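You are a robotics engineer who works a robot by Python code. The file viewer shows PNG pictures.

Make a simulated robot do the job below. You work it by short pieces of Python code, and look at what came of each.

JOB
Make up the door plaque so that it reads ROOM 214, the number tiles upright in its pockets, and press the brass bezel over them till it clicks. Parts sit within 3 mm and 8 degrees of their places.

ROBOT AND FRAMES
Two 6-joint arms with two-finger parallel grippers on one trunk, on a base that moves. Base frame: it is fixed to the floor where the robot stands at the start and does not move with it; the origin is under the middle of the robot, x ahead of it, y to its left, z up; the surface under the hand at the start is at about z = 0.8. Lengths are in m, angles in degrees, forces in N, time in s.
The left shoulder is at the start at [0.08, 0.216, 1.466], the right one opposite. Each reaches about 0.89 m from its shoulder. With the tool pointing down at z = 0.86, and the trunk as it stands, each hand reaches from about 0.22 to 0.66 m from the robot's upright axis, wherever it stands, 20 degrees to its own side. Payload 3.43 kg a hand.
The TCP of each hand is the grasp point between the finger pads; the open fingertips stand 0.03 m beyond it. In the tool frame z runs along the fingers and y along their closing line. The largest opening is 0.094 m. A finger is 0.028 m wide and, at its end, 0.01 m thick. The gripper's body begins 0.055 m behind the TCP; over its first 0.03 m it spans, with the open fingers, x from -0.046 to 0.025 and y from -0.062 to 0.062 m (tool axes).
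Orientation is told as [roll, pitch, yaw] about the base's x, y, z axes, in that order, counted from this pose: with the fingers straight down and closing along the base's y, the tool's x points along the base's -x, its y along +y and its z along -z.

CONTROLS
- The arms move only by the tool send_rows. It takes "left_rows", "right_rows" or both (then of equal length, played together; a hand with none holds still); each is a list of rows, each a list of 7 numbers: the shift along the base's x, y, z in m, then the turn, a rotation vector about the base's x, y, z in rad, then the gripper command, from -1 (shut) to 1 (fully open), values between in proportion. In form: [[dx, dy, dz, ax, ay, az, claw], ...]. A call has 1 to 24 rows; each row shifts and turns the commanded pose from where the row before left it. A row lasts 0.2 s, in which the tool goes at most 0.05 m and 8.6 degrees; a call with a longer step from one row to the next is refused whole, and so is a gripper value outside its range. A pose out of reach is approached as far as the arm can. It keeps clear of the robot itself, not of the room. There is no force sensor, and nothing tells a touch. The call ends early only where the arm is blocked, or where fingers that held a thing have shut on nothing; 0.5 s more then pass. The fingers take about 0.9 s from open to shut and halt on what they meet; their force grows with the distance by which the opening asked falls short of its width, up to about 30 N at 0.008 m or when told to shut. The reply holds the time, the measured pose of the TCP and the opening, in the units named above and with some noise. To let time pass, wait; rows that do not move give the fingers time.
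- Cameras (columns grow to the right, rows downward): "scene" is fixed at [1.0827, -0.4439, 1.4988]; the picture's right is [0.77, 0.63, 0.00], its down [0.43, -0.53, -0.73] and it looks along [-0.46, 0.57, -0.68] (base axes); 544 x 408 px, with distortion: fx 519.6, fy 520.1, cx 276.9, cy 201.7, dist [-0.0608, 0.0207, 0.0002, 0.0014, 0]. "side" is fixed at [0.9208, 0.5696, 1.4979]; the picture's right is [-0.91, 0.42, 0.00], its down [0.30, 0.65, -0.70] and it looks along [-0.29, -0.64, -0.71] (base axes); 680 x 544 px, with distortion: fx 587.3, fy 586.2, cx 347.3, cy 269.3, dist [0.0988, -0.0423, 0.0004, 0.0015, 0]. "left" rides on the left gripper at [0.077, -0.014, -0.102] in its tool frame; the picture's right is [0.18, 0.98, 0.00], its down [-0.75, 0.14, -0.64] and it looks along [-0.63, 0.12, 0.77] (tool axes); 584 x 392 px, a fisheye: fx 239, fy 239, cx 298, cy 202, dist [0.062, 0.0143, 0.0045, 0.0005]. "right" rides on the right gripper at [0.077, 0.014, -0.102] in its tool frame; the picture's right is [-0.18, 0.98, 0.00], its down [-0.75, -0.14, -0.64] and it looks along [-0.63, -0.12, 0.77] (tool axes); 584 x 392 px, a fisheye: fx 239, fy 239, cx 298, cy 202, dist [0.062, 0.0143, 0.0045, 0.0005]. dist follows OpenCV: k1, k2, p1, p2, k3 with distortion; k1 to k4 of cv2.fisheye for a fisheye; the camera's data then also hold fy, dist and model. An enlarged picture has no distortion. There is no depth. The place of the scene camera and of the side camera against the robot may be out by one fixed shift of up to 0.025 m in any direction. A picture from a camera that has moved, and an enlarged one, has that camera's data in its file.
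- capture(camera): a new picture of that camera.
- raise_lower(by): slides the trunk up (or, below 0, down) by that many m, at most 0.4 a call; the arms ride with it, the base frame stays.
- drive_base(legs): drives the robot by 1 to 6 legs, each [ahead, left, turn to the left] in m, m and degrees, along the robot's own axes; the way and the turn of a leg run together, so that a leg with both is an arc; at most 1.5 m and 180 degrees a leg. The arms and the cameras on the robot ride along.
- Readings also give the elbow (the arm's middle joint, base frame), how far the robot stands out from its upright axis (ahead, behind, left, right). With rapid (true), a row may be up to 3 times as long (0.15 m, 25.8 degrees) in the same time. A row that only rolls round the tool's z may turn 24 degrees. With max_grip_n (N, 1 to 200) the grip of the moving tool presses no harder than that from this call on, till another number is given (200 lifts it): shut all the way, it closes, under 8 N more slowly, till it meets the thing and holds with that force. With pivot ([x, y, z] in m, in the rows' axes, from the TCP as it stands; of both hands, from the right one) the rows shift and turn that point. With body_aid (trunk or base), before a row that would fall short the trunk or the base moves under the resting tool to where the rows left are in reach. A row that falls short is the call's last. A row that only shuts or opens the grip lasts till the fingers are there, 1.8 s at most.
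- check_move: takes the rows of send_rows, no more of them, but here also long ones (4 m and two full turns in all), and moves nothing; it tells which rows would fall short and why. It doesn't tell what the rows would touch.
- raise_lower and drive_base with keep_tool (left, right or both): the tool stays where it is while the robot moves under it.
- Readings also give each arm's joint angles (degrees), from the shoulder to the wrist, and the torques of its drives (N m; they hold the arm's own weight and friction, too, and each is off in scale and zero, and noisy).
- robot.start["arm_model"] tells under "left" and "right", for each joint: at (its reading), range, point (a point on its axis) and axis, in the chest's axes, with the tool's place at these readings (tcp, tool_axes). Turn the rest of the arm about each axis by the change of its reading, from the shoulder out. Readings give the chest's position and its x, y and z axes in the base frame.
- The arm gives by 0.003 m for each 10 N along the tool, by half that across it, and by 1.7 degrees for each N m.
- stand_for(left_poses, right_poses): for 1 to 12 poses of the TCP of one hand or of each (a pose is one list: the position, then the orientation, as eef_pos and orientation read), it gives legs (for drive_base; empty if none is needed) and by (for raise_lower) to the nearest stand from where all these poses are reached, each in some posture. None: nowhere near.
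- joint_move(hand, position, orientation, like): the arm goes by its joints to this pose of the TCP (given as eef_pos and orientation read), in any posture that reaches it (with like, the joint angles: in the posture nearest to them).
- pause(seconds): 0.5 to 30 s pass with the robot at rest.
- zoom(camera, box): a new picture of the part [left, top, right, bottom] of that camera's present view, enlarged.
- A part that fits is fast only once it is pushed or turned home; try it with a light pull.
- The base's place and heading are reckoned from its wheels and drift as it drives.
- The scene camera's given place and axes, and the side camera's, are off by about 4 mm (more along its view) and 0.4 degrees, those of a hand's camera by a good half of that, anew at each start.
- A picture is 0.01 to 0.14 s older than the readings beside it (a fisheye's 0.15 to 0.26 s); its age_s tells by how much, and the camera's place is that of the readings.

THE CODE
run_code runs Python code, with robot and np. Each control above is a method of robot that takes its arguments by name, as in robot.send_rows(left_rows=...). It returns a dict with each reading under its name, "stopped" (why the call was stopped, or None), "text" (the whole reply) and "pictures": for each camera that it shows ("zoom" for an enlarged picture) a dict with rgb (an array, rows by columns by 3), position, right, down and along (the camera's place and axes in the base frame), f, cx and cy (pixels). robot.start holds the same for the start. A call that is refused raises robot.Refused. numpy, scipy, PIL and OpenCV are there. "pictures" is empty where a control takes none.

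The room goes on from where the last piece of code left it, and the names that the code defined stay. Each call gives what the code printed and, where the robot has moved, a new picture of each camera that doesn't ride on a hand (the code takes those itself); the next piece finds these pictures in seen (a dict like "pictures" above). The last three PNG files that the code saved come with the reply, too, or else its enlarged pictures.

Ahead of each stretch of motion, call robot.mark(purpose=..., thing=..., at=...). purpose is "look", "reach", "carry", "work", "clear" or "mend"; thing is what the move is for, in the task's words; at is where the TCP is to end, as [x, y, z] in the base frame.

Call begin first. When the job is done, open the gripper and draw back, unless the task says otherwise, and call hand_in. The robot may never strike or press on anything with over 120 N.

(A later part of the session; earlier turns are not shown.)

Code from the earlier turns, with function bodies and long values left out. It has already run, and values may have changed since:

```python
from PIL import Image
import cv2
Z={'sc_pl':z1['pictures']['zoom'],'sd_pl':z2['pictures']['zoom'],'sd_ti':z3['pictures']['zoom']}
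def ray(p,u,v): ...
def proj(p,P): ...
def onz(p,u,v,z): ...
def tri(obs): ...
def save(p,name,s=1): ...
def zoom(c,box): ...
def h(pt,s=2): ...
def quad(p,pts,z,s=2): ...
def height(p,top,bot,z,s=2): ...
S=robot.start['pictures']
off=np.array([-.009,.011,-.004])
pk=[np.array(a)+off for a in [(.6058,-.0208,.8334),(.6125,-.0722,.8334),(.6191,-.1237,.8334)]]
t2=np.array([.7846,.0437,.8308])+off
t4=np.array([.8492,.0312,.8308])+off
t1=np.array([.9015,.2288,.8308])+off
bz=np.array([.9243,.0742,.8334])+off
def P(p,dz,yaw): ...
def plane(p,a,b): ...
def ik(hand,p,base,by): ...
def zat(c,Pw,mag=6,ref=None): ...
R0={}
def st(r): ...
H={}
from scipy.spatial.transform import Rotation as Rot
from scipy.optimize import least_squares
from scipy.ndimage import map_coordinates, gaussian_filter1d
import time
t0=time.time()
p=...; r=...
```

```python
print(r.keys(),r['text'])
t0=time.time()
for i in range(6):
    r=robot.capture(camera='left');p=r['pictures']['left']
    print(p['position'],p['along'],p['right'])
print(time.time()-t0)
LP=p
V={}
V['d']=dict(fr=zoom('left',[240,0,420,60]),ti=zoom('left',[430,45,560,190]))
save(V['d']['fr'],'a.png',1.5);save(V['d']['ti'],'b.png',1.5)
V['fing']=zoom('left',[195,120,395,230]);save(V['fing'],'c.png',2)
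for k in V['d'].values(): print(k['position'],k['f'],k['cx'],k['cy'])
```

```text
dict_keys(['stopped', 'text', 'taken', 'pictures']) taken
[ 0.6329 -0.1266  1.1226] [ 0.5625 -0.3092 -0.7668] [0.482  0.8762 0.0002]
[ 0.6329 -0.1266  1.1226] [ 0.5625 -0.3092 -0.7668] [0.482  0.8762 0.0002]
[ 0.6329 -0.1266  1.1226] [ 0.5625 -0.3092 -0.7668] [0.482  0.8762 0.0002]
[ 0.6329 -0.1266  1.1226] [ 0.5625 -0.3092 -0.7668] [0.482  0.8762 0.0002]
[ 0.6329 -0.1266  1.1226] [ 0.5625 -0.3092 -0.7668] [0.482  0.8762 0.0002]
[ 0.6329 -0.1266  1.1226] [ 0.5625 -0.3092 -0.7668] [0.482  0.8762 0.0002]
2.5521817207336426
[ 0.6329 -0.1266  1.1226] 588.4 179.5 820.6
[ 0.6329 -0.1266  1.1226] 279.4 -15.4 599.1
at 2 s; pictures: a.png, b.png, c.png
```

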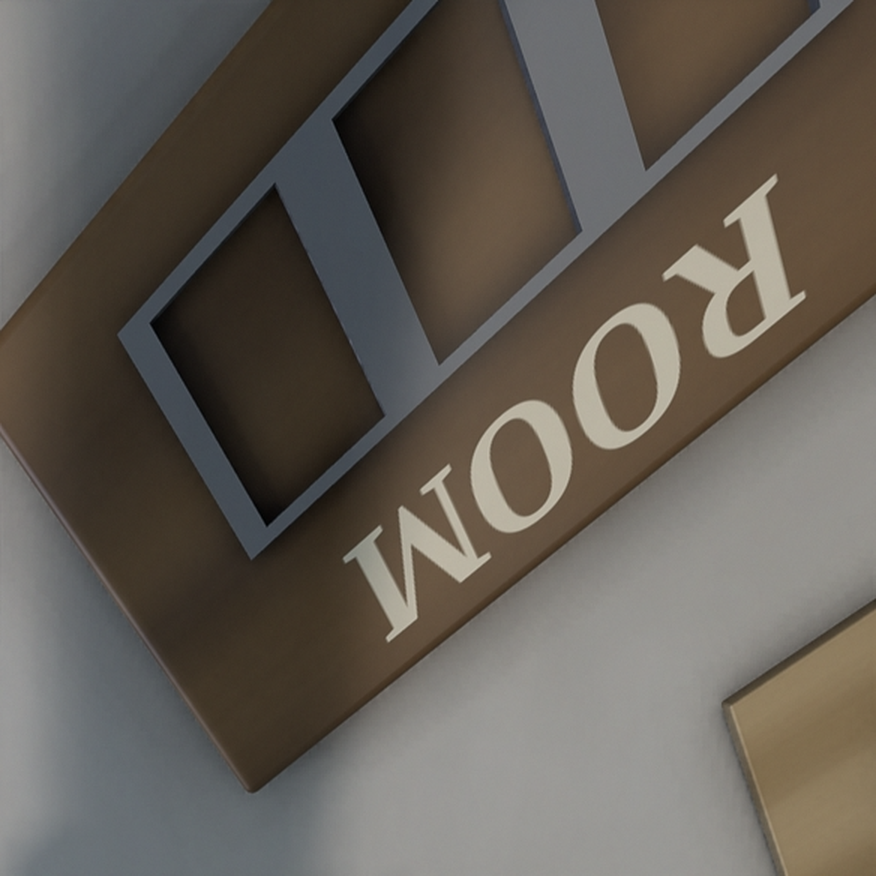

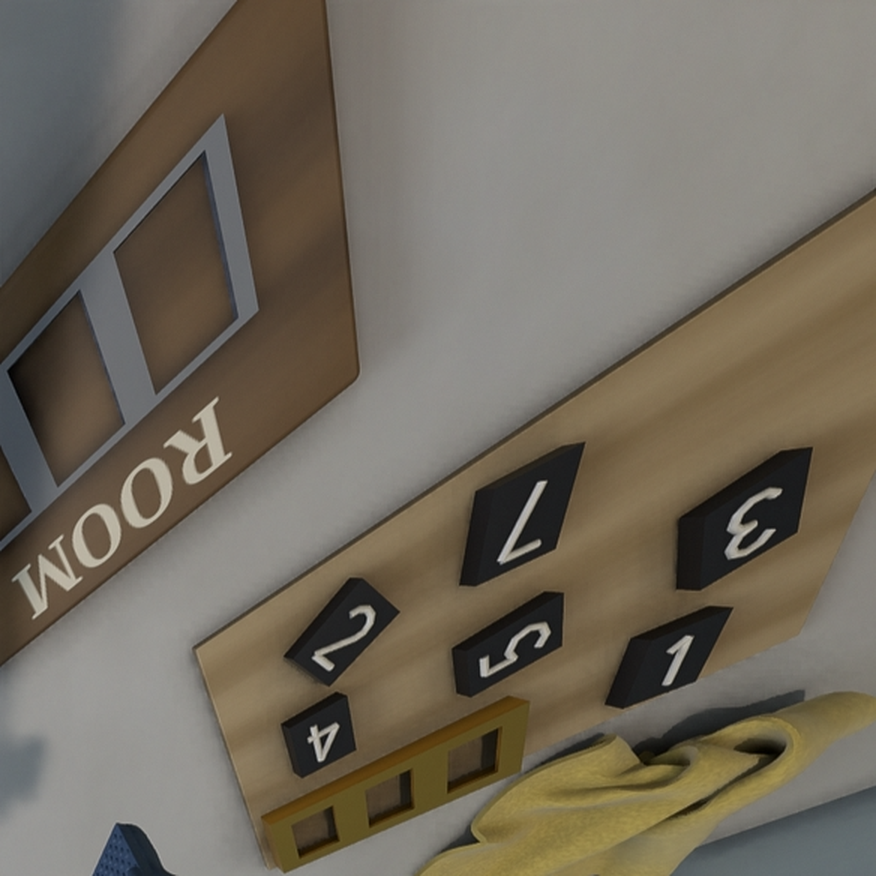

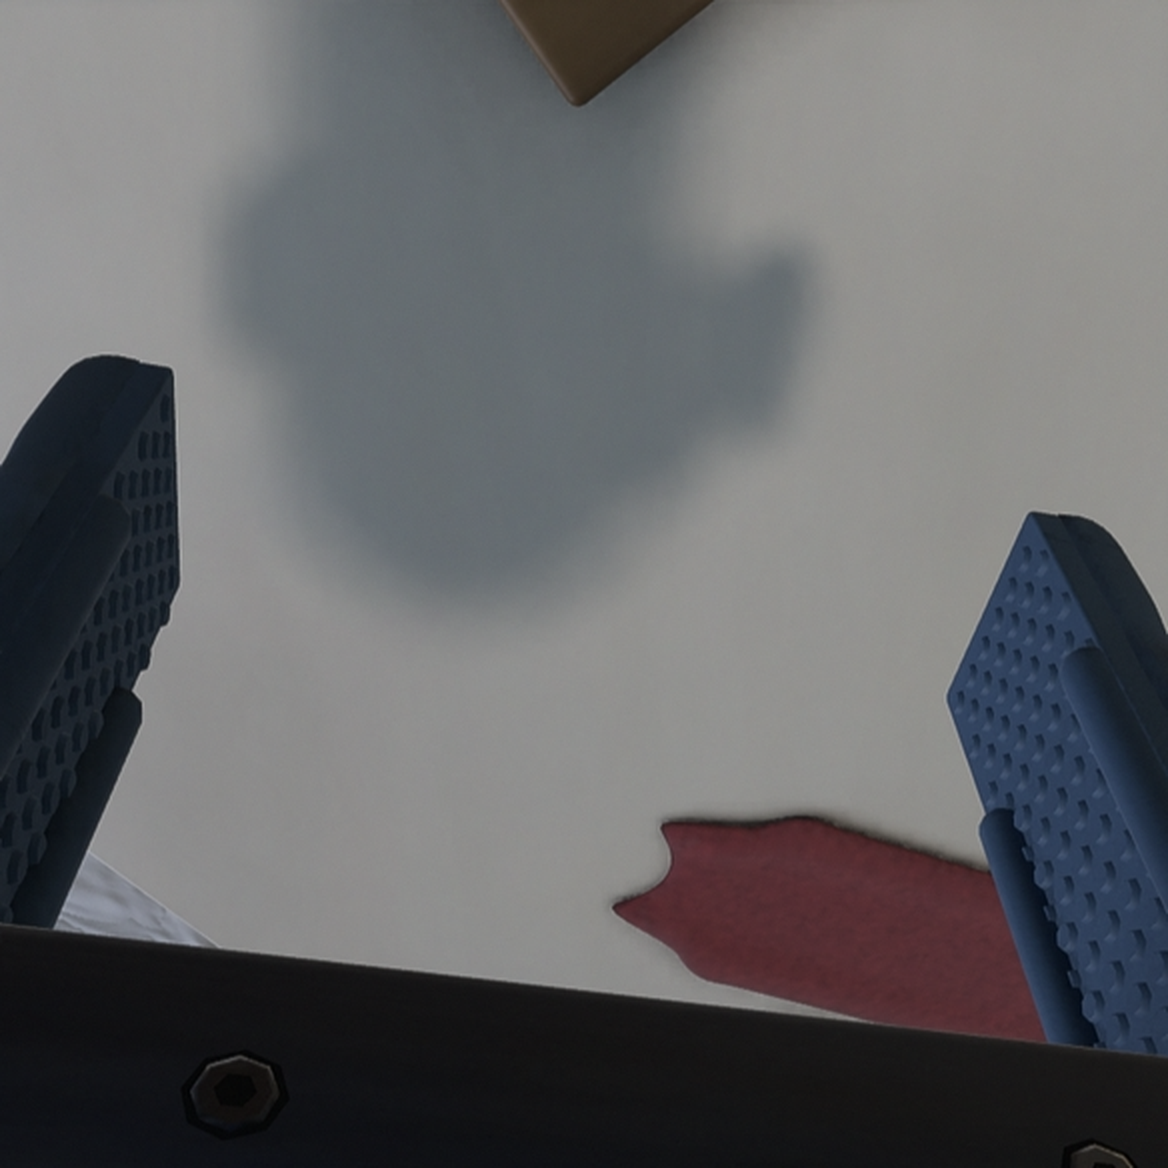

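```python
def hz(Pw,half,ref):
    u,v=proj(ref,Pw)[0]
    return zoom('left',[max(0,u-half),max(0,v-half),min(584,u+half),min(392,max(v+half,12))])
V['d']['t24']=zoom('left',[445,62,485,138]);V['d']['bz']=zoom('left',[450,120,525,185])
V['d']['f_sc']=zat('scene',np.array([.7026,-.164,1.0])-off,4);V['d']['f_sd']=zat('side',np.array([.7026,-.164,1.0])-off,6)
V['d']['tcp']=([0.7026,-0.164,1.0214],[0,0,-39.4])
r=robot.raise_lower(by=-.09);st(r)
LP=robot.capture(camera='left')['pictures']['left'];save(LP,'a.png',2)
V['e']=dict(tcp=(r['left_eef_pos'],r['left_orientation']))
save(V['d']['f_sc'],'b.png',2);save(V['d']['f_sd'],'c.png',2)
```

```text
{'t': 4.1, 'stopped': None, 'left_eef_pos': [0.7033, -0.1654, 0.9314], 'left_orientation': [0.0, 0.0, -39.4], 'left_finger_gap': 0.0939, 'left_joint angles': [4.2, 17.7, 0.0, 96.3, 0.0, -114.0, -4.2], 'left_joint torques': [0.23, 11.35, 0.91, 9.05, -0.18, 0.09, -0.07], 'chest position': [0.137, -0.0207, 1.3767]}
at 4 s; pictures: scene, side, a.png, b.png, c.png
```

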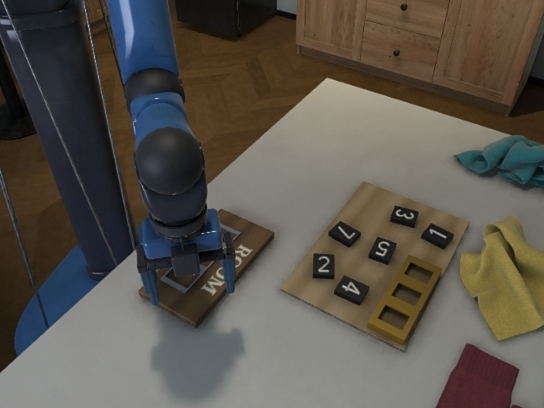

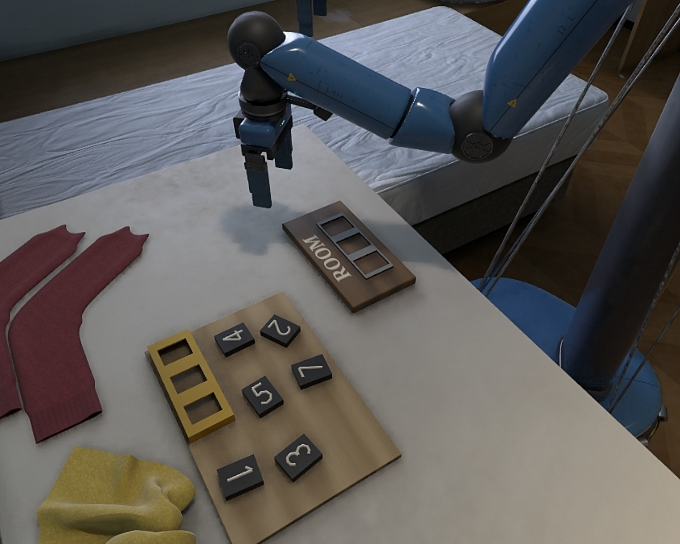

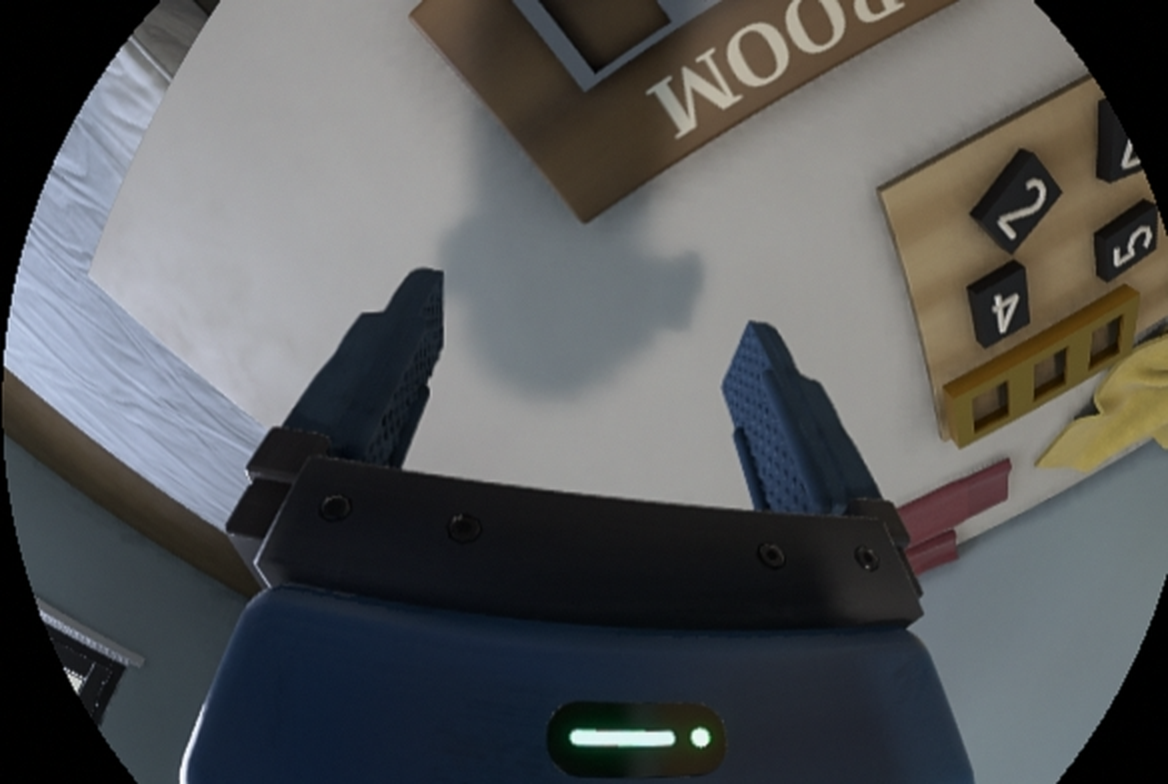

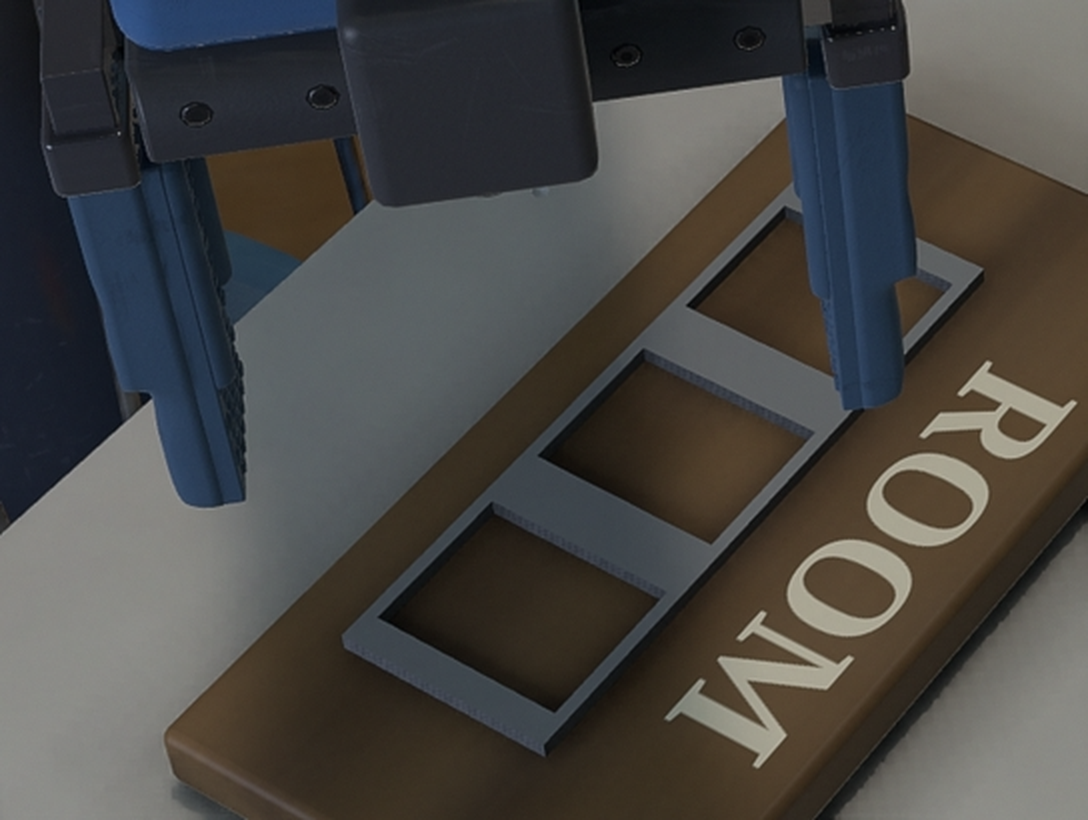

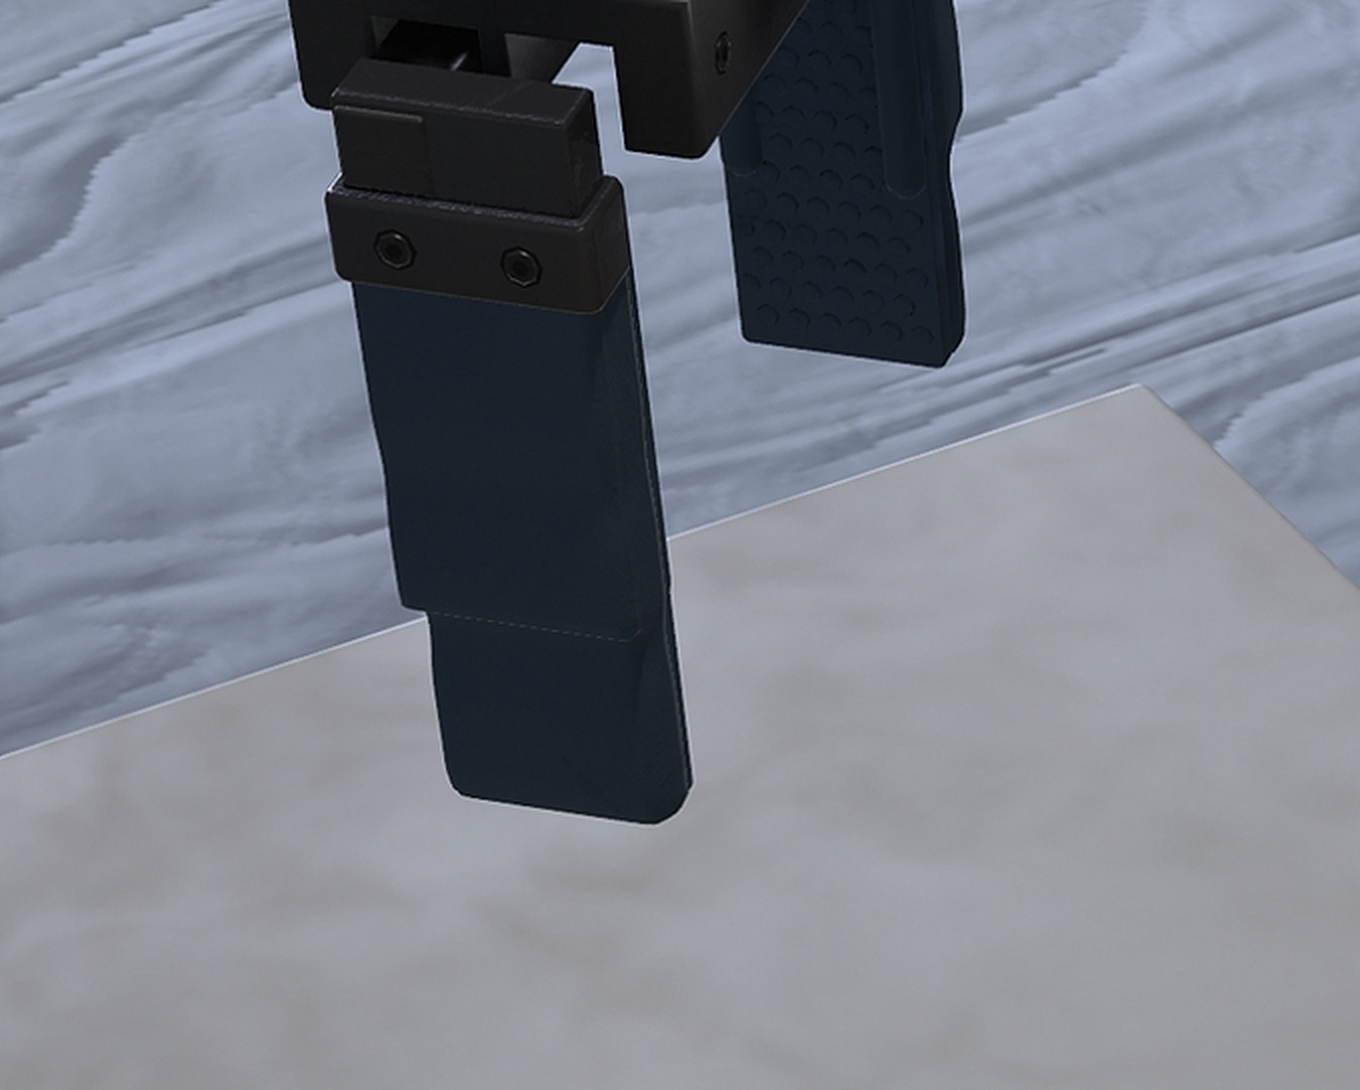

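```python
V['e'].update(fr=zoom('left',[250,0,440,55]),t24=zoom('left',[490,80,530,170]),bz=zoom('left',[475,160,545,220]),
   f_sc=zat('scene',np.array([.7033,-.165,.91])-off,4),f_sd=zat('side',np.array([.7033,-.165,.91])-off,6))
lib='''
DIM=dict(tl=.0458,tw=.0358,th=.0106,pl=.0468,pw=.0369,pitch=.0519,fl=.0531,fw=.1555,fh=.0036,bl=.0595,bw=.162,bh=.0147,wl=.0406,ww=.0306)
def rect(l,w,cy=0,z=0):
    c=np.array([[l/2,cy+w/2,z],[-l/2,cy+w/2,z],[-l/2,cy-w/2,z],[l/2,cy-w/2,z]])
    return [(c[i],c[(i+1)%4]) for i in range(4)]
NRM=np.array([[0,1,0],[-1,0,0],[0,-1,0],[1,0,0.]])
def edges(kind,D=None):
    D=D or DIM
    if kind=='t': return np.array(rect(D['tl'],D['tw'])+rect(D['tl'],D['tw'],0,-D['th']))
    if kind=='f': return np.array(rect(D['fl'],D['fw'])+rect(D['fl'],D['fw'],0,-D['fh'])+sum([rect(D['pl'],D['pw'],k*D['pitch']) for k in(1,0,-1)],[]))
    if kind=='b': return np.array(rect(D['bl'],D['bw'])+rect(D['bl'],D['bw'],0,-D['bh'])+sum([rect(D['wl'],D['ww'],k*D['pitch']) for k in(1,0,-1)],[]))
def Rof(q):
    R=Rot.from_euler('z',q[3],degrees=True)
    if len(q)>4: R=R*Rot.from_rotvec(np.radians([q[4],q[5],0]))
    return R.as_matrix()
def wedges(kind,q,D=None): return edges(kind,D)@Rof(q).T+np.array(q[:3])
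def visible(p,kind,q):
    E=wedges(kind,q);R=Rof(q)
    return [i for i in range(len(E)) if not(4<=i<8) or (R@NRM[i-4])@(p['position']-E[i].mean(0))>0.012]
def prof(p,a,b,w,n=24):
    img=p.get('_im')
    if img is None: img=p['_im']=np.sqrt(p['rgb'].astype(float)+8)*16
    L=np.linalg.norm(b-a);t=(b-a)/L;nv=np.array([-t[1],t[0]])
    s=np.linspace(.06,.94,n*3);o=np.arange(-w-2,w+2.01,.25)
    C=a+s[:,None]*(b-a);G=C[:,None]+o[None,:,None]*nv
    Hh,Ww=img.shape[:2]
    ok=((G[...,0]>1)&(G[...,0]<Ww-2)&(G[...,1]>1)&(G[...,1]<Hh-2)).all(1).reshape(n,3).all(1)
    I=np.stack([map_coordinates(img[...,c],[G[...,1],G[...,0]],order=1,mode='nearest') for c in range(3)],-1).reshape(n,3,len(o),3).mean(1)
    g=np.linalg.norm(gaussian_filter1d(I,2.6,axis=1,order=1),axis=2)*4
    return C.reshape(n,3,2).mean(1),nv,o[8:-8],g[:,8:-8],ok
def findedge(p,a,b,w,thr=4):
    if np.linalg.norm(b-a)<12: return None
    C,nv,o,g,ok=prof(p,a,b,w)
    k=(g*np.exp(-.5*(o/(w*.9))**2)).argmax(1);pts=[]
    for i,j in enumerate(k):
        while 0<j<len(o)-1 and max(g[i,j-1],g[i,j+1])>g[i,j]: j+=1 if g[i,j+1]>g[i,j-1] else -1
        if ok[i] and 0<j<len(o)-1 and g[i,j]>thr:
            d=.5*(g[i,j-1]-g[i,j+1])/(g[i,j-1]-2*g[i,j]+g[i,j+1]-1e-9);pts.append((i,o[j]+.25*d))
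    if len(pts)<5: return None
    pts=np.array(pts);best=None
    for i in range(len(pts)):
        for j in range(i+2,len(pts)):
            m=(pts[j,1]-pts[i,1])/(pts[j,0]-pts[i,0]);inl=np.abs(pts[i,1]+m*(pts[:,0]-pts[i,0])-pts[:,1])<.35
            if best is None or inl.sum()>best.sum(): best=inl
    if best.sum()<5: return None
    x,y=pts[best].T;c=np.polyfit(x,y,1);xs=x.mean()+np.array([-1,1])*x.std()
    return np.array([C[0]+(C[1]-C[0])*u+np.polyval(c,u)*nv for u in xs]),int(best.sum())
def detect(p,kind,q,w,only=None):
    E=wedges(kind,q);out=[]
    for i in visible(p,kind,q):
        if only is not None and i not in only: continue
        if ((E[i]-p['position'])@p['along']).min()<.02: continue
        a,b=proj(p,E[i]);f=findedge(p,a,b,w)
        if f: out.append((i,)+f)
    return out
def eres(p,E,obs):
    if not obs: return np.zeros(0)
    idx=[o[0] for o in obs];uv=proj(p,E[idx].reshape(-1,3)).reshape(-1,2,2);t=uv[:,1]-uv[:,0];t/=np.linalg.norm(t,axis=1)[:,None]
    d=np.array([o[1] for o in obs])-uv[:,:1];wt=np.sqrt(np.array([o[2] for o in obs])/24)
    return ((d[...,1]*t[:,None,0]-d[...,0]*t[:,None,1])*wt[:,None]).ravel()
def corr(p,c,local=False):
    A=np.array([p['right'],p['down'],p['along']]).T;U,_,Vt=np.linalg.svd(A);A=U@Vt;dR=Rot.from_rotvec(np.radians(c[3:6])).as_matrix()
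    q=dict(p)
    if local: q['position']=p['position']+A@c[:3];A=A@dR
    else: q['position']=p['position']+c[:3];A=dR@A
    q['right'],q['down'],q['along']=A.T
    return q
def overlay(p,items,s=2,gam=.75):
    im=cv2.resize(((p['rgb']/255.)**gam*255).astype(np.uint8),None,fx=s,fy=s,interpolation=cv2.INTER_CUBIC)
    for it in items:
        kind,q=it[:2];E=wedges(kind,q)
        for i in visible(p,kind,q):
            if ((E[i]-p['position'])@p['along']).min()<.02: continue
            a,b=(((proj(p,E[i])+.5)*s-.5)*16).round().astype(int)
            cv2.line(im,tuple(map(int,a)),tuple(map(int,b)),{'t':(255,60,60),'f':(0,255,0),'b':(0,200,255)}[kind],1,cv2.LINE_AA,4)
        for o in (it[2] if len(it)>2 else []):
            for u in o[1]: cv2.circle(im,tuple(map(int,((u+.5)*s-.5).round())),2,(255,255,0),-1)
    return im
def tile_imgs(ims,name,cols=2):
    Hh=max(i.shape[0] for i in ims);Ww=max(i.shape[1] for i in ims);rows=-(-len(ims)//cols)
    o=np.zeros((Hh*rows,Ww*cols,3),np.uint8)
    for k,i in enumerate(ims): o[k//cols*Hh:k//cols*Hh+i.shape[0],k%cols*Ww:k%cols*Ww+i.shape[1]]=i
    Image.fromarray(o).save(name)
def coarse(p,kind,q,rng=.004,step=.0004):
    img=np.sqrt(p['rgb'].astype(np.float32)+8)*16;img=cv2.GaussianBlur(img,(0,0),1.3)
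    gx=cv2.Sobel(img,cv2.CV_32F,1,0)/8;gy=cv2.Sobel(img,cv2.CV_32F,0,1)/8
    E=wedges(kind,q)[visible(p,kind,q)];E=E[((E-p['position'])@p['along']).min(1)>.02];s=np.linspace(.08,.92,12)
    Pn=(E[:,None,0]+s[None,:,None]*(E[:,None,1]-E[:,None,0])).reshape(-1,3)
    uv=proj(p,E.reshape(-1,3)).reshape(-1,2,2);t=uv[:,1]-uv[:,0];t/=np.linalg.norm(t,axis=1)[:,None];t=np.repeat(t,12,0)
    g=np.arange(-rng,rng+1e-9,step);dd=np.array([(a,b,0) for a in g for b in g])
    U=proj(p,(Pn[None]+dd[:,None]).reshape(-1,3)).round().astype(int).reshape(len(dd),-1,2)
    ok=(U[...,0]>=0)&(U[...,0]<img.shape[1])&(U[...,1]>=0)&(U[...,1]<img.shape[0]);U[~ok]=0
    m=np.linalg.norm(-gx[U[...,1],U[...,0]]*t[None,:,1:]+gy[U[...,1],U[...,0]]*t[None,:,:1],axis=2)
    sc=(np.minimum(m,10)*ok).sum(1);q=np.array(q,float);q[:3]+=dd[sc.argmax()];return q
def fit(ps,kind,q,free=(0,1,3),ws=(5,3,2),only=None):
    q=np.array(q,float);free=list(free);sc=np.array([1e-3,1e-3,1e-3,1,1,1])[free]
    for w in ws:
        obs=[detect(p,kind,q,w,None if only is None else only[k]) for k,p in enumerate(ps)]
        def f(x):
            qq=q.copy();qq[free]+=x*sc;E=wedges(kind,qq)
            return np.concatenate([eres(p,E,o) for p,o in zip(ps,obs)]+[x*.02])
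        s=least_squares(f,np.zeros(len(free)),loss='soft_l1',f_scale=.4);q[free]+=s.x*sc
    return q,obs,float(np.sqrt(np.mean(s.fun**2)))
'''
exec(lib)
OW=dict(fr=np.array([.6126,-.0722,.8334,7.65]),t2=np.array([.7846,.0437,.8308,124.8]),t4=np.array([.8492,.0312,.8308,8.3]),t1=np.array([.9015,.2288,.8308,179.5]),bz=np.array([.9243,.0742,.8334,6.5]))
OBS=[];ims=[]
for (n,c),p in R0.items():
    q=coarse(p,n[0],OW[n],.003,.0003);q,obs,e=fit([p],n[0],q)
    print(n,c,q,len(obs[0]),round(e,2));OBS.append(dict(p=p,cam=c,obj=n,obs=obs[0]));ims.append(overlay(p,[(n[0],q,obs[0])],1))
tile_imgs(ims[:4],'a.png');tile_imgs(ims[4:],'b.png')
```

```text
fr scene [ 0.6132 -0.0716  0.8334  7.6243] 18 0.35
fr side [ 0.6125 -0.0725  0.8334  7.4649] 18 0.26
t2 scene [  0.7843   0.0444   0.8308 124.91  ] 6 0.25
t2 side [  0.7846   0.0436   0.8308 124.798 ] 6 0.32
t1 scene [  0.9015   0.2293   0.8308 179.7922] 6 0.17
t1 side [  0.9025   0.2294   0.8308 179.6784] 5 0.29
t4 scene [0.8488 0.0316 0.8308 8.1609] 6 0.15
t4 side [0.8492 0.031  0.8308 8.1483] 6 0.25
bz scene [0.9237 0.0752 0.8334 6.5862] 18 0.32
bz side [0.9245 0.0741 0.8334 6.4629] 18 0.36
at 4 s; pictures: a.png, b.png
```

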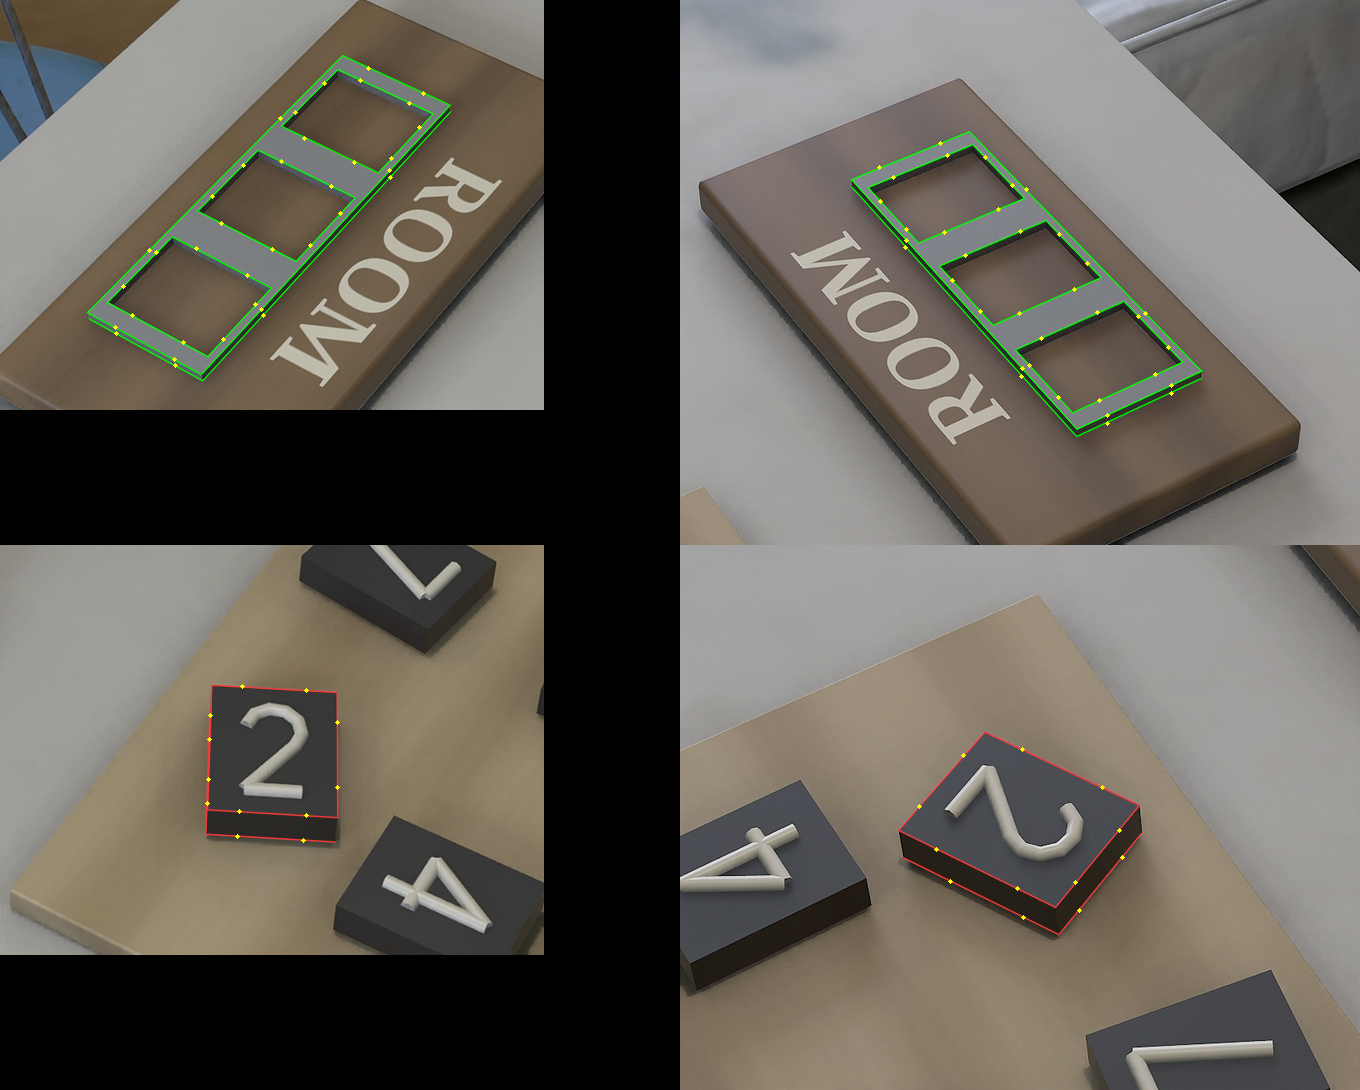

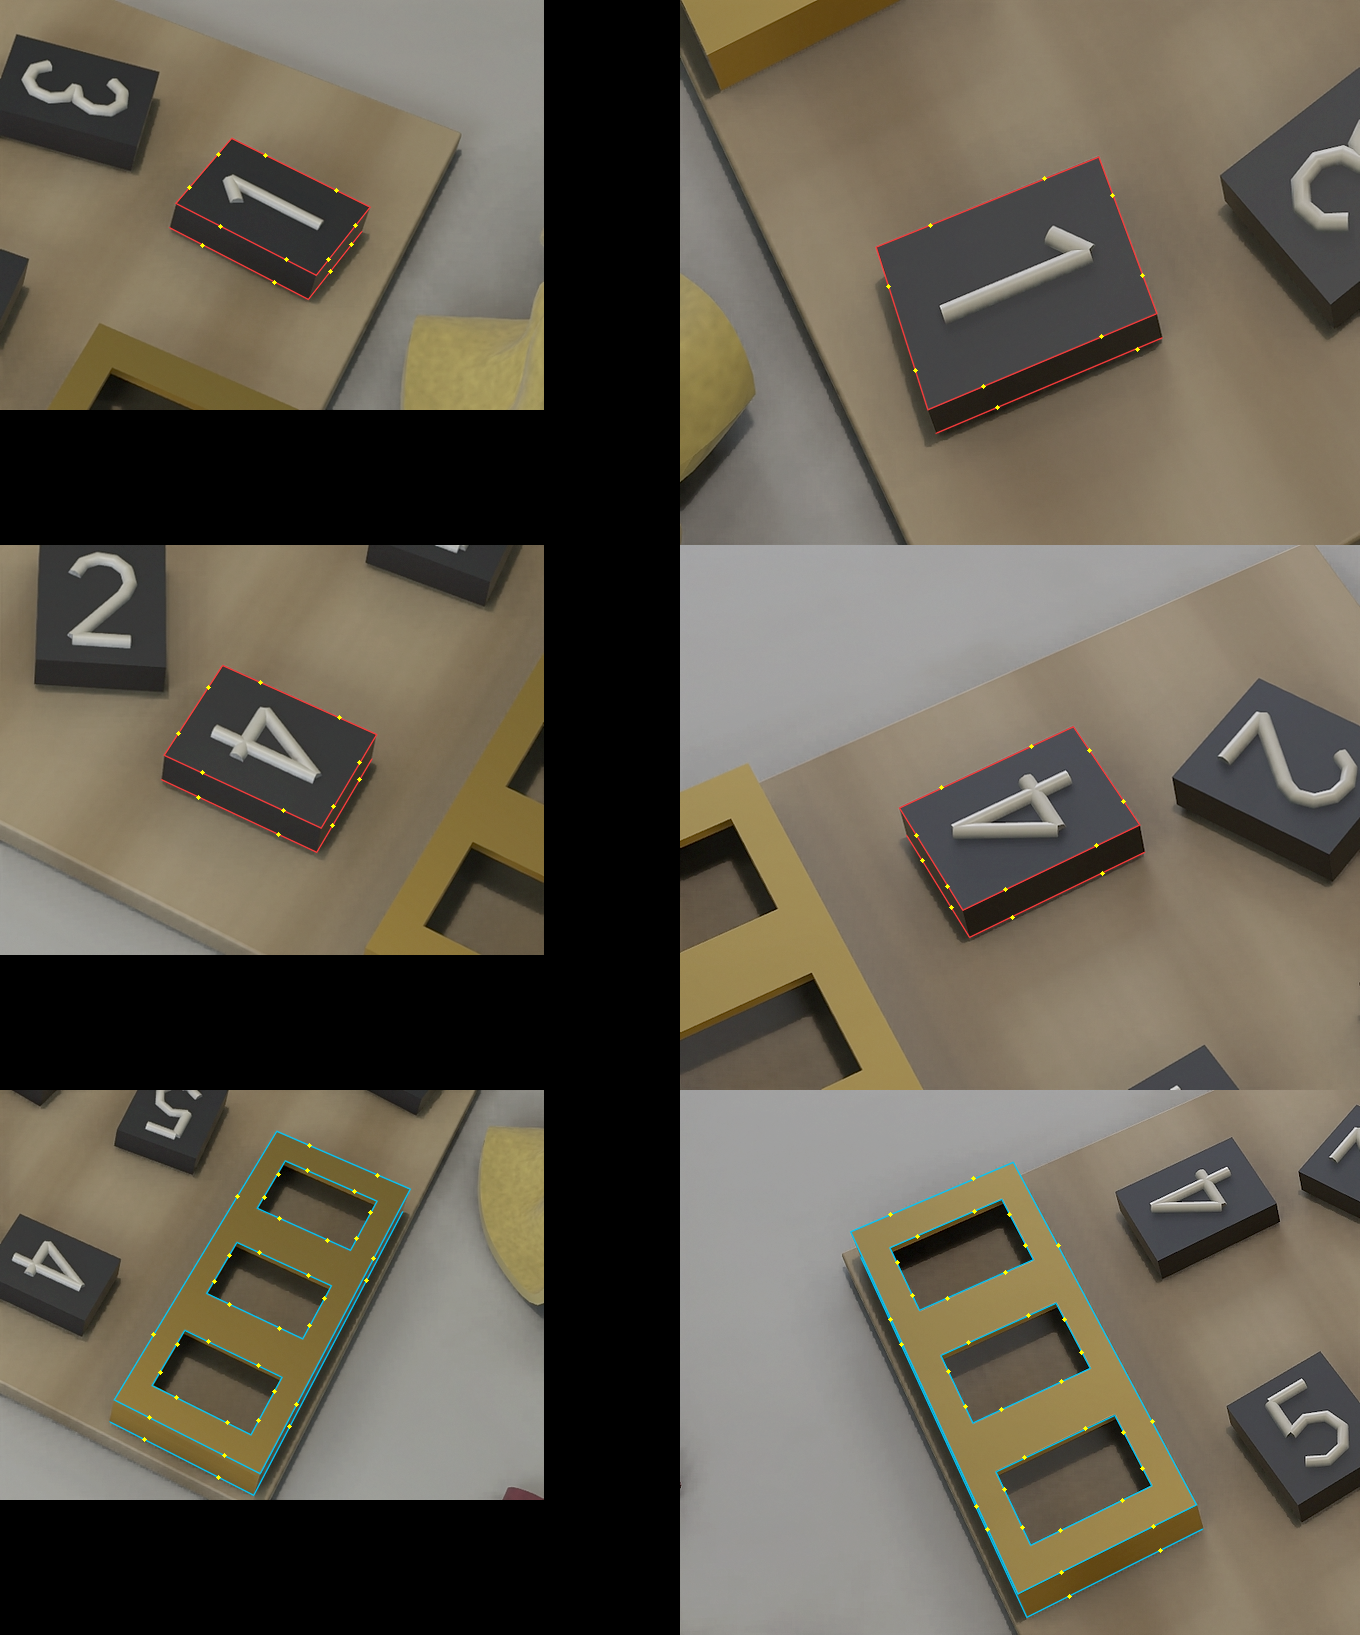

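```python
ims=[];HO=[]
for v in 'de':
    for k,names in [('fr',['fr']),('t24',['t2','t4']),('bz',['bz'])]:
        p=V[v][k];its=[]
        for n in names:
            q=OW[n]+np.r_[off,0];q=coarse(p,n[0],q,.014,.0006)
            q,obs,e=fit([p],n[0],q,free=(0,1,3) if n[0]=='t' else (0,1,2,3),ws=(8,5,3,2))
            print(v,n,q,(q-OW[n]),len(obs[0]),round(e,2));its.append((n[0],q,obs[0]));HO.append(dict(p=p,cam=v,obj=n,obs=obs[0]))
        ims.append(overlay(p,its,1))
tile_imgs(ims,'a.png',3)
save(V['e']['f_sc'],'b.png',2);save(V['e']['f_sd'],'c.png',2)
```

```text
d fr [ 0.6063 -0.064   0.8241  7.3951] [-0.0063  0.0082 -0.0093 -0.2549] 13 0.29
d t2 [  0.7763   0.0481   0.8268 124.7399] [-0.0083  0.0044 -0.004  -0.0601] 3 0.13
d t4 [0.8395 0.0361 0.8268 8.0697] [-0.0097  0.0049 -0.004  -0.2303] 4 0.14
d bz [0.9192 0.0826 0.8227 6.7639] [-0.0051  0.0084 -0.0107  0.2639] 16 0.38
e fr [ 0.607  -0.0654  0.825   7.2607] [-0.0056  0.0068 -0.0084 -0.3893] 8 0.19
e t2 [  0.7758   0.045    0.8268 124.5566] [-0.0088  0.0013 -0.004  -0.2434] 3 0.22
e t4 [0.8388 0.0325 0.8268 8.0309] [-0.0104  0.0013 -0.004  -0.2691] 4 0.61
e bz [0.9202 0.0808 0.8234 6.6907] [-0.0041  0.0066 -0.01    0.1907] 13 0.54
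at 4 s; pictures: a.png, b.png, c.png
```

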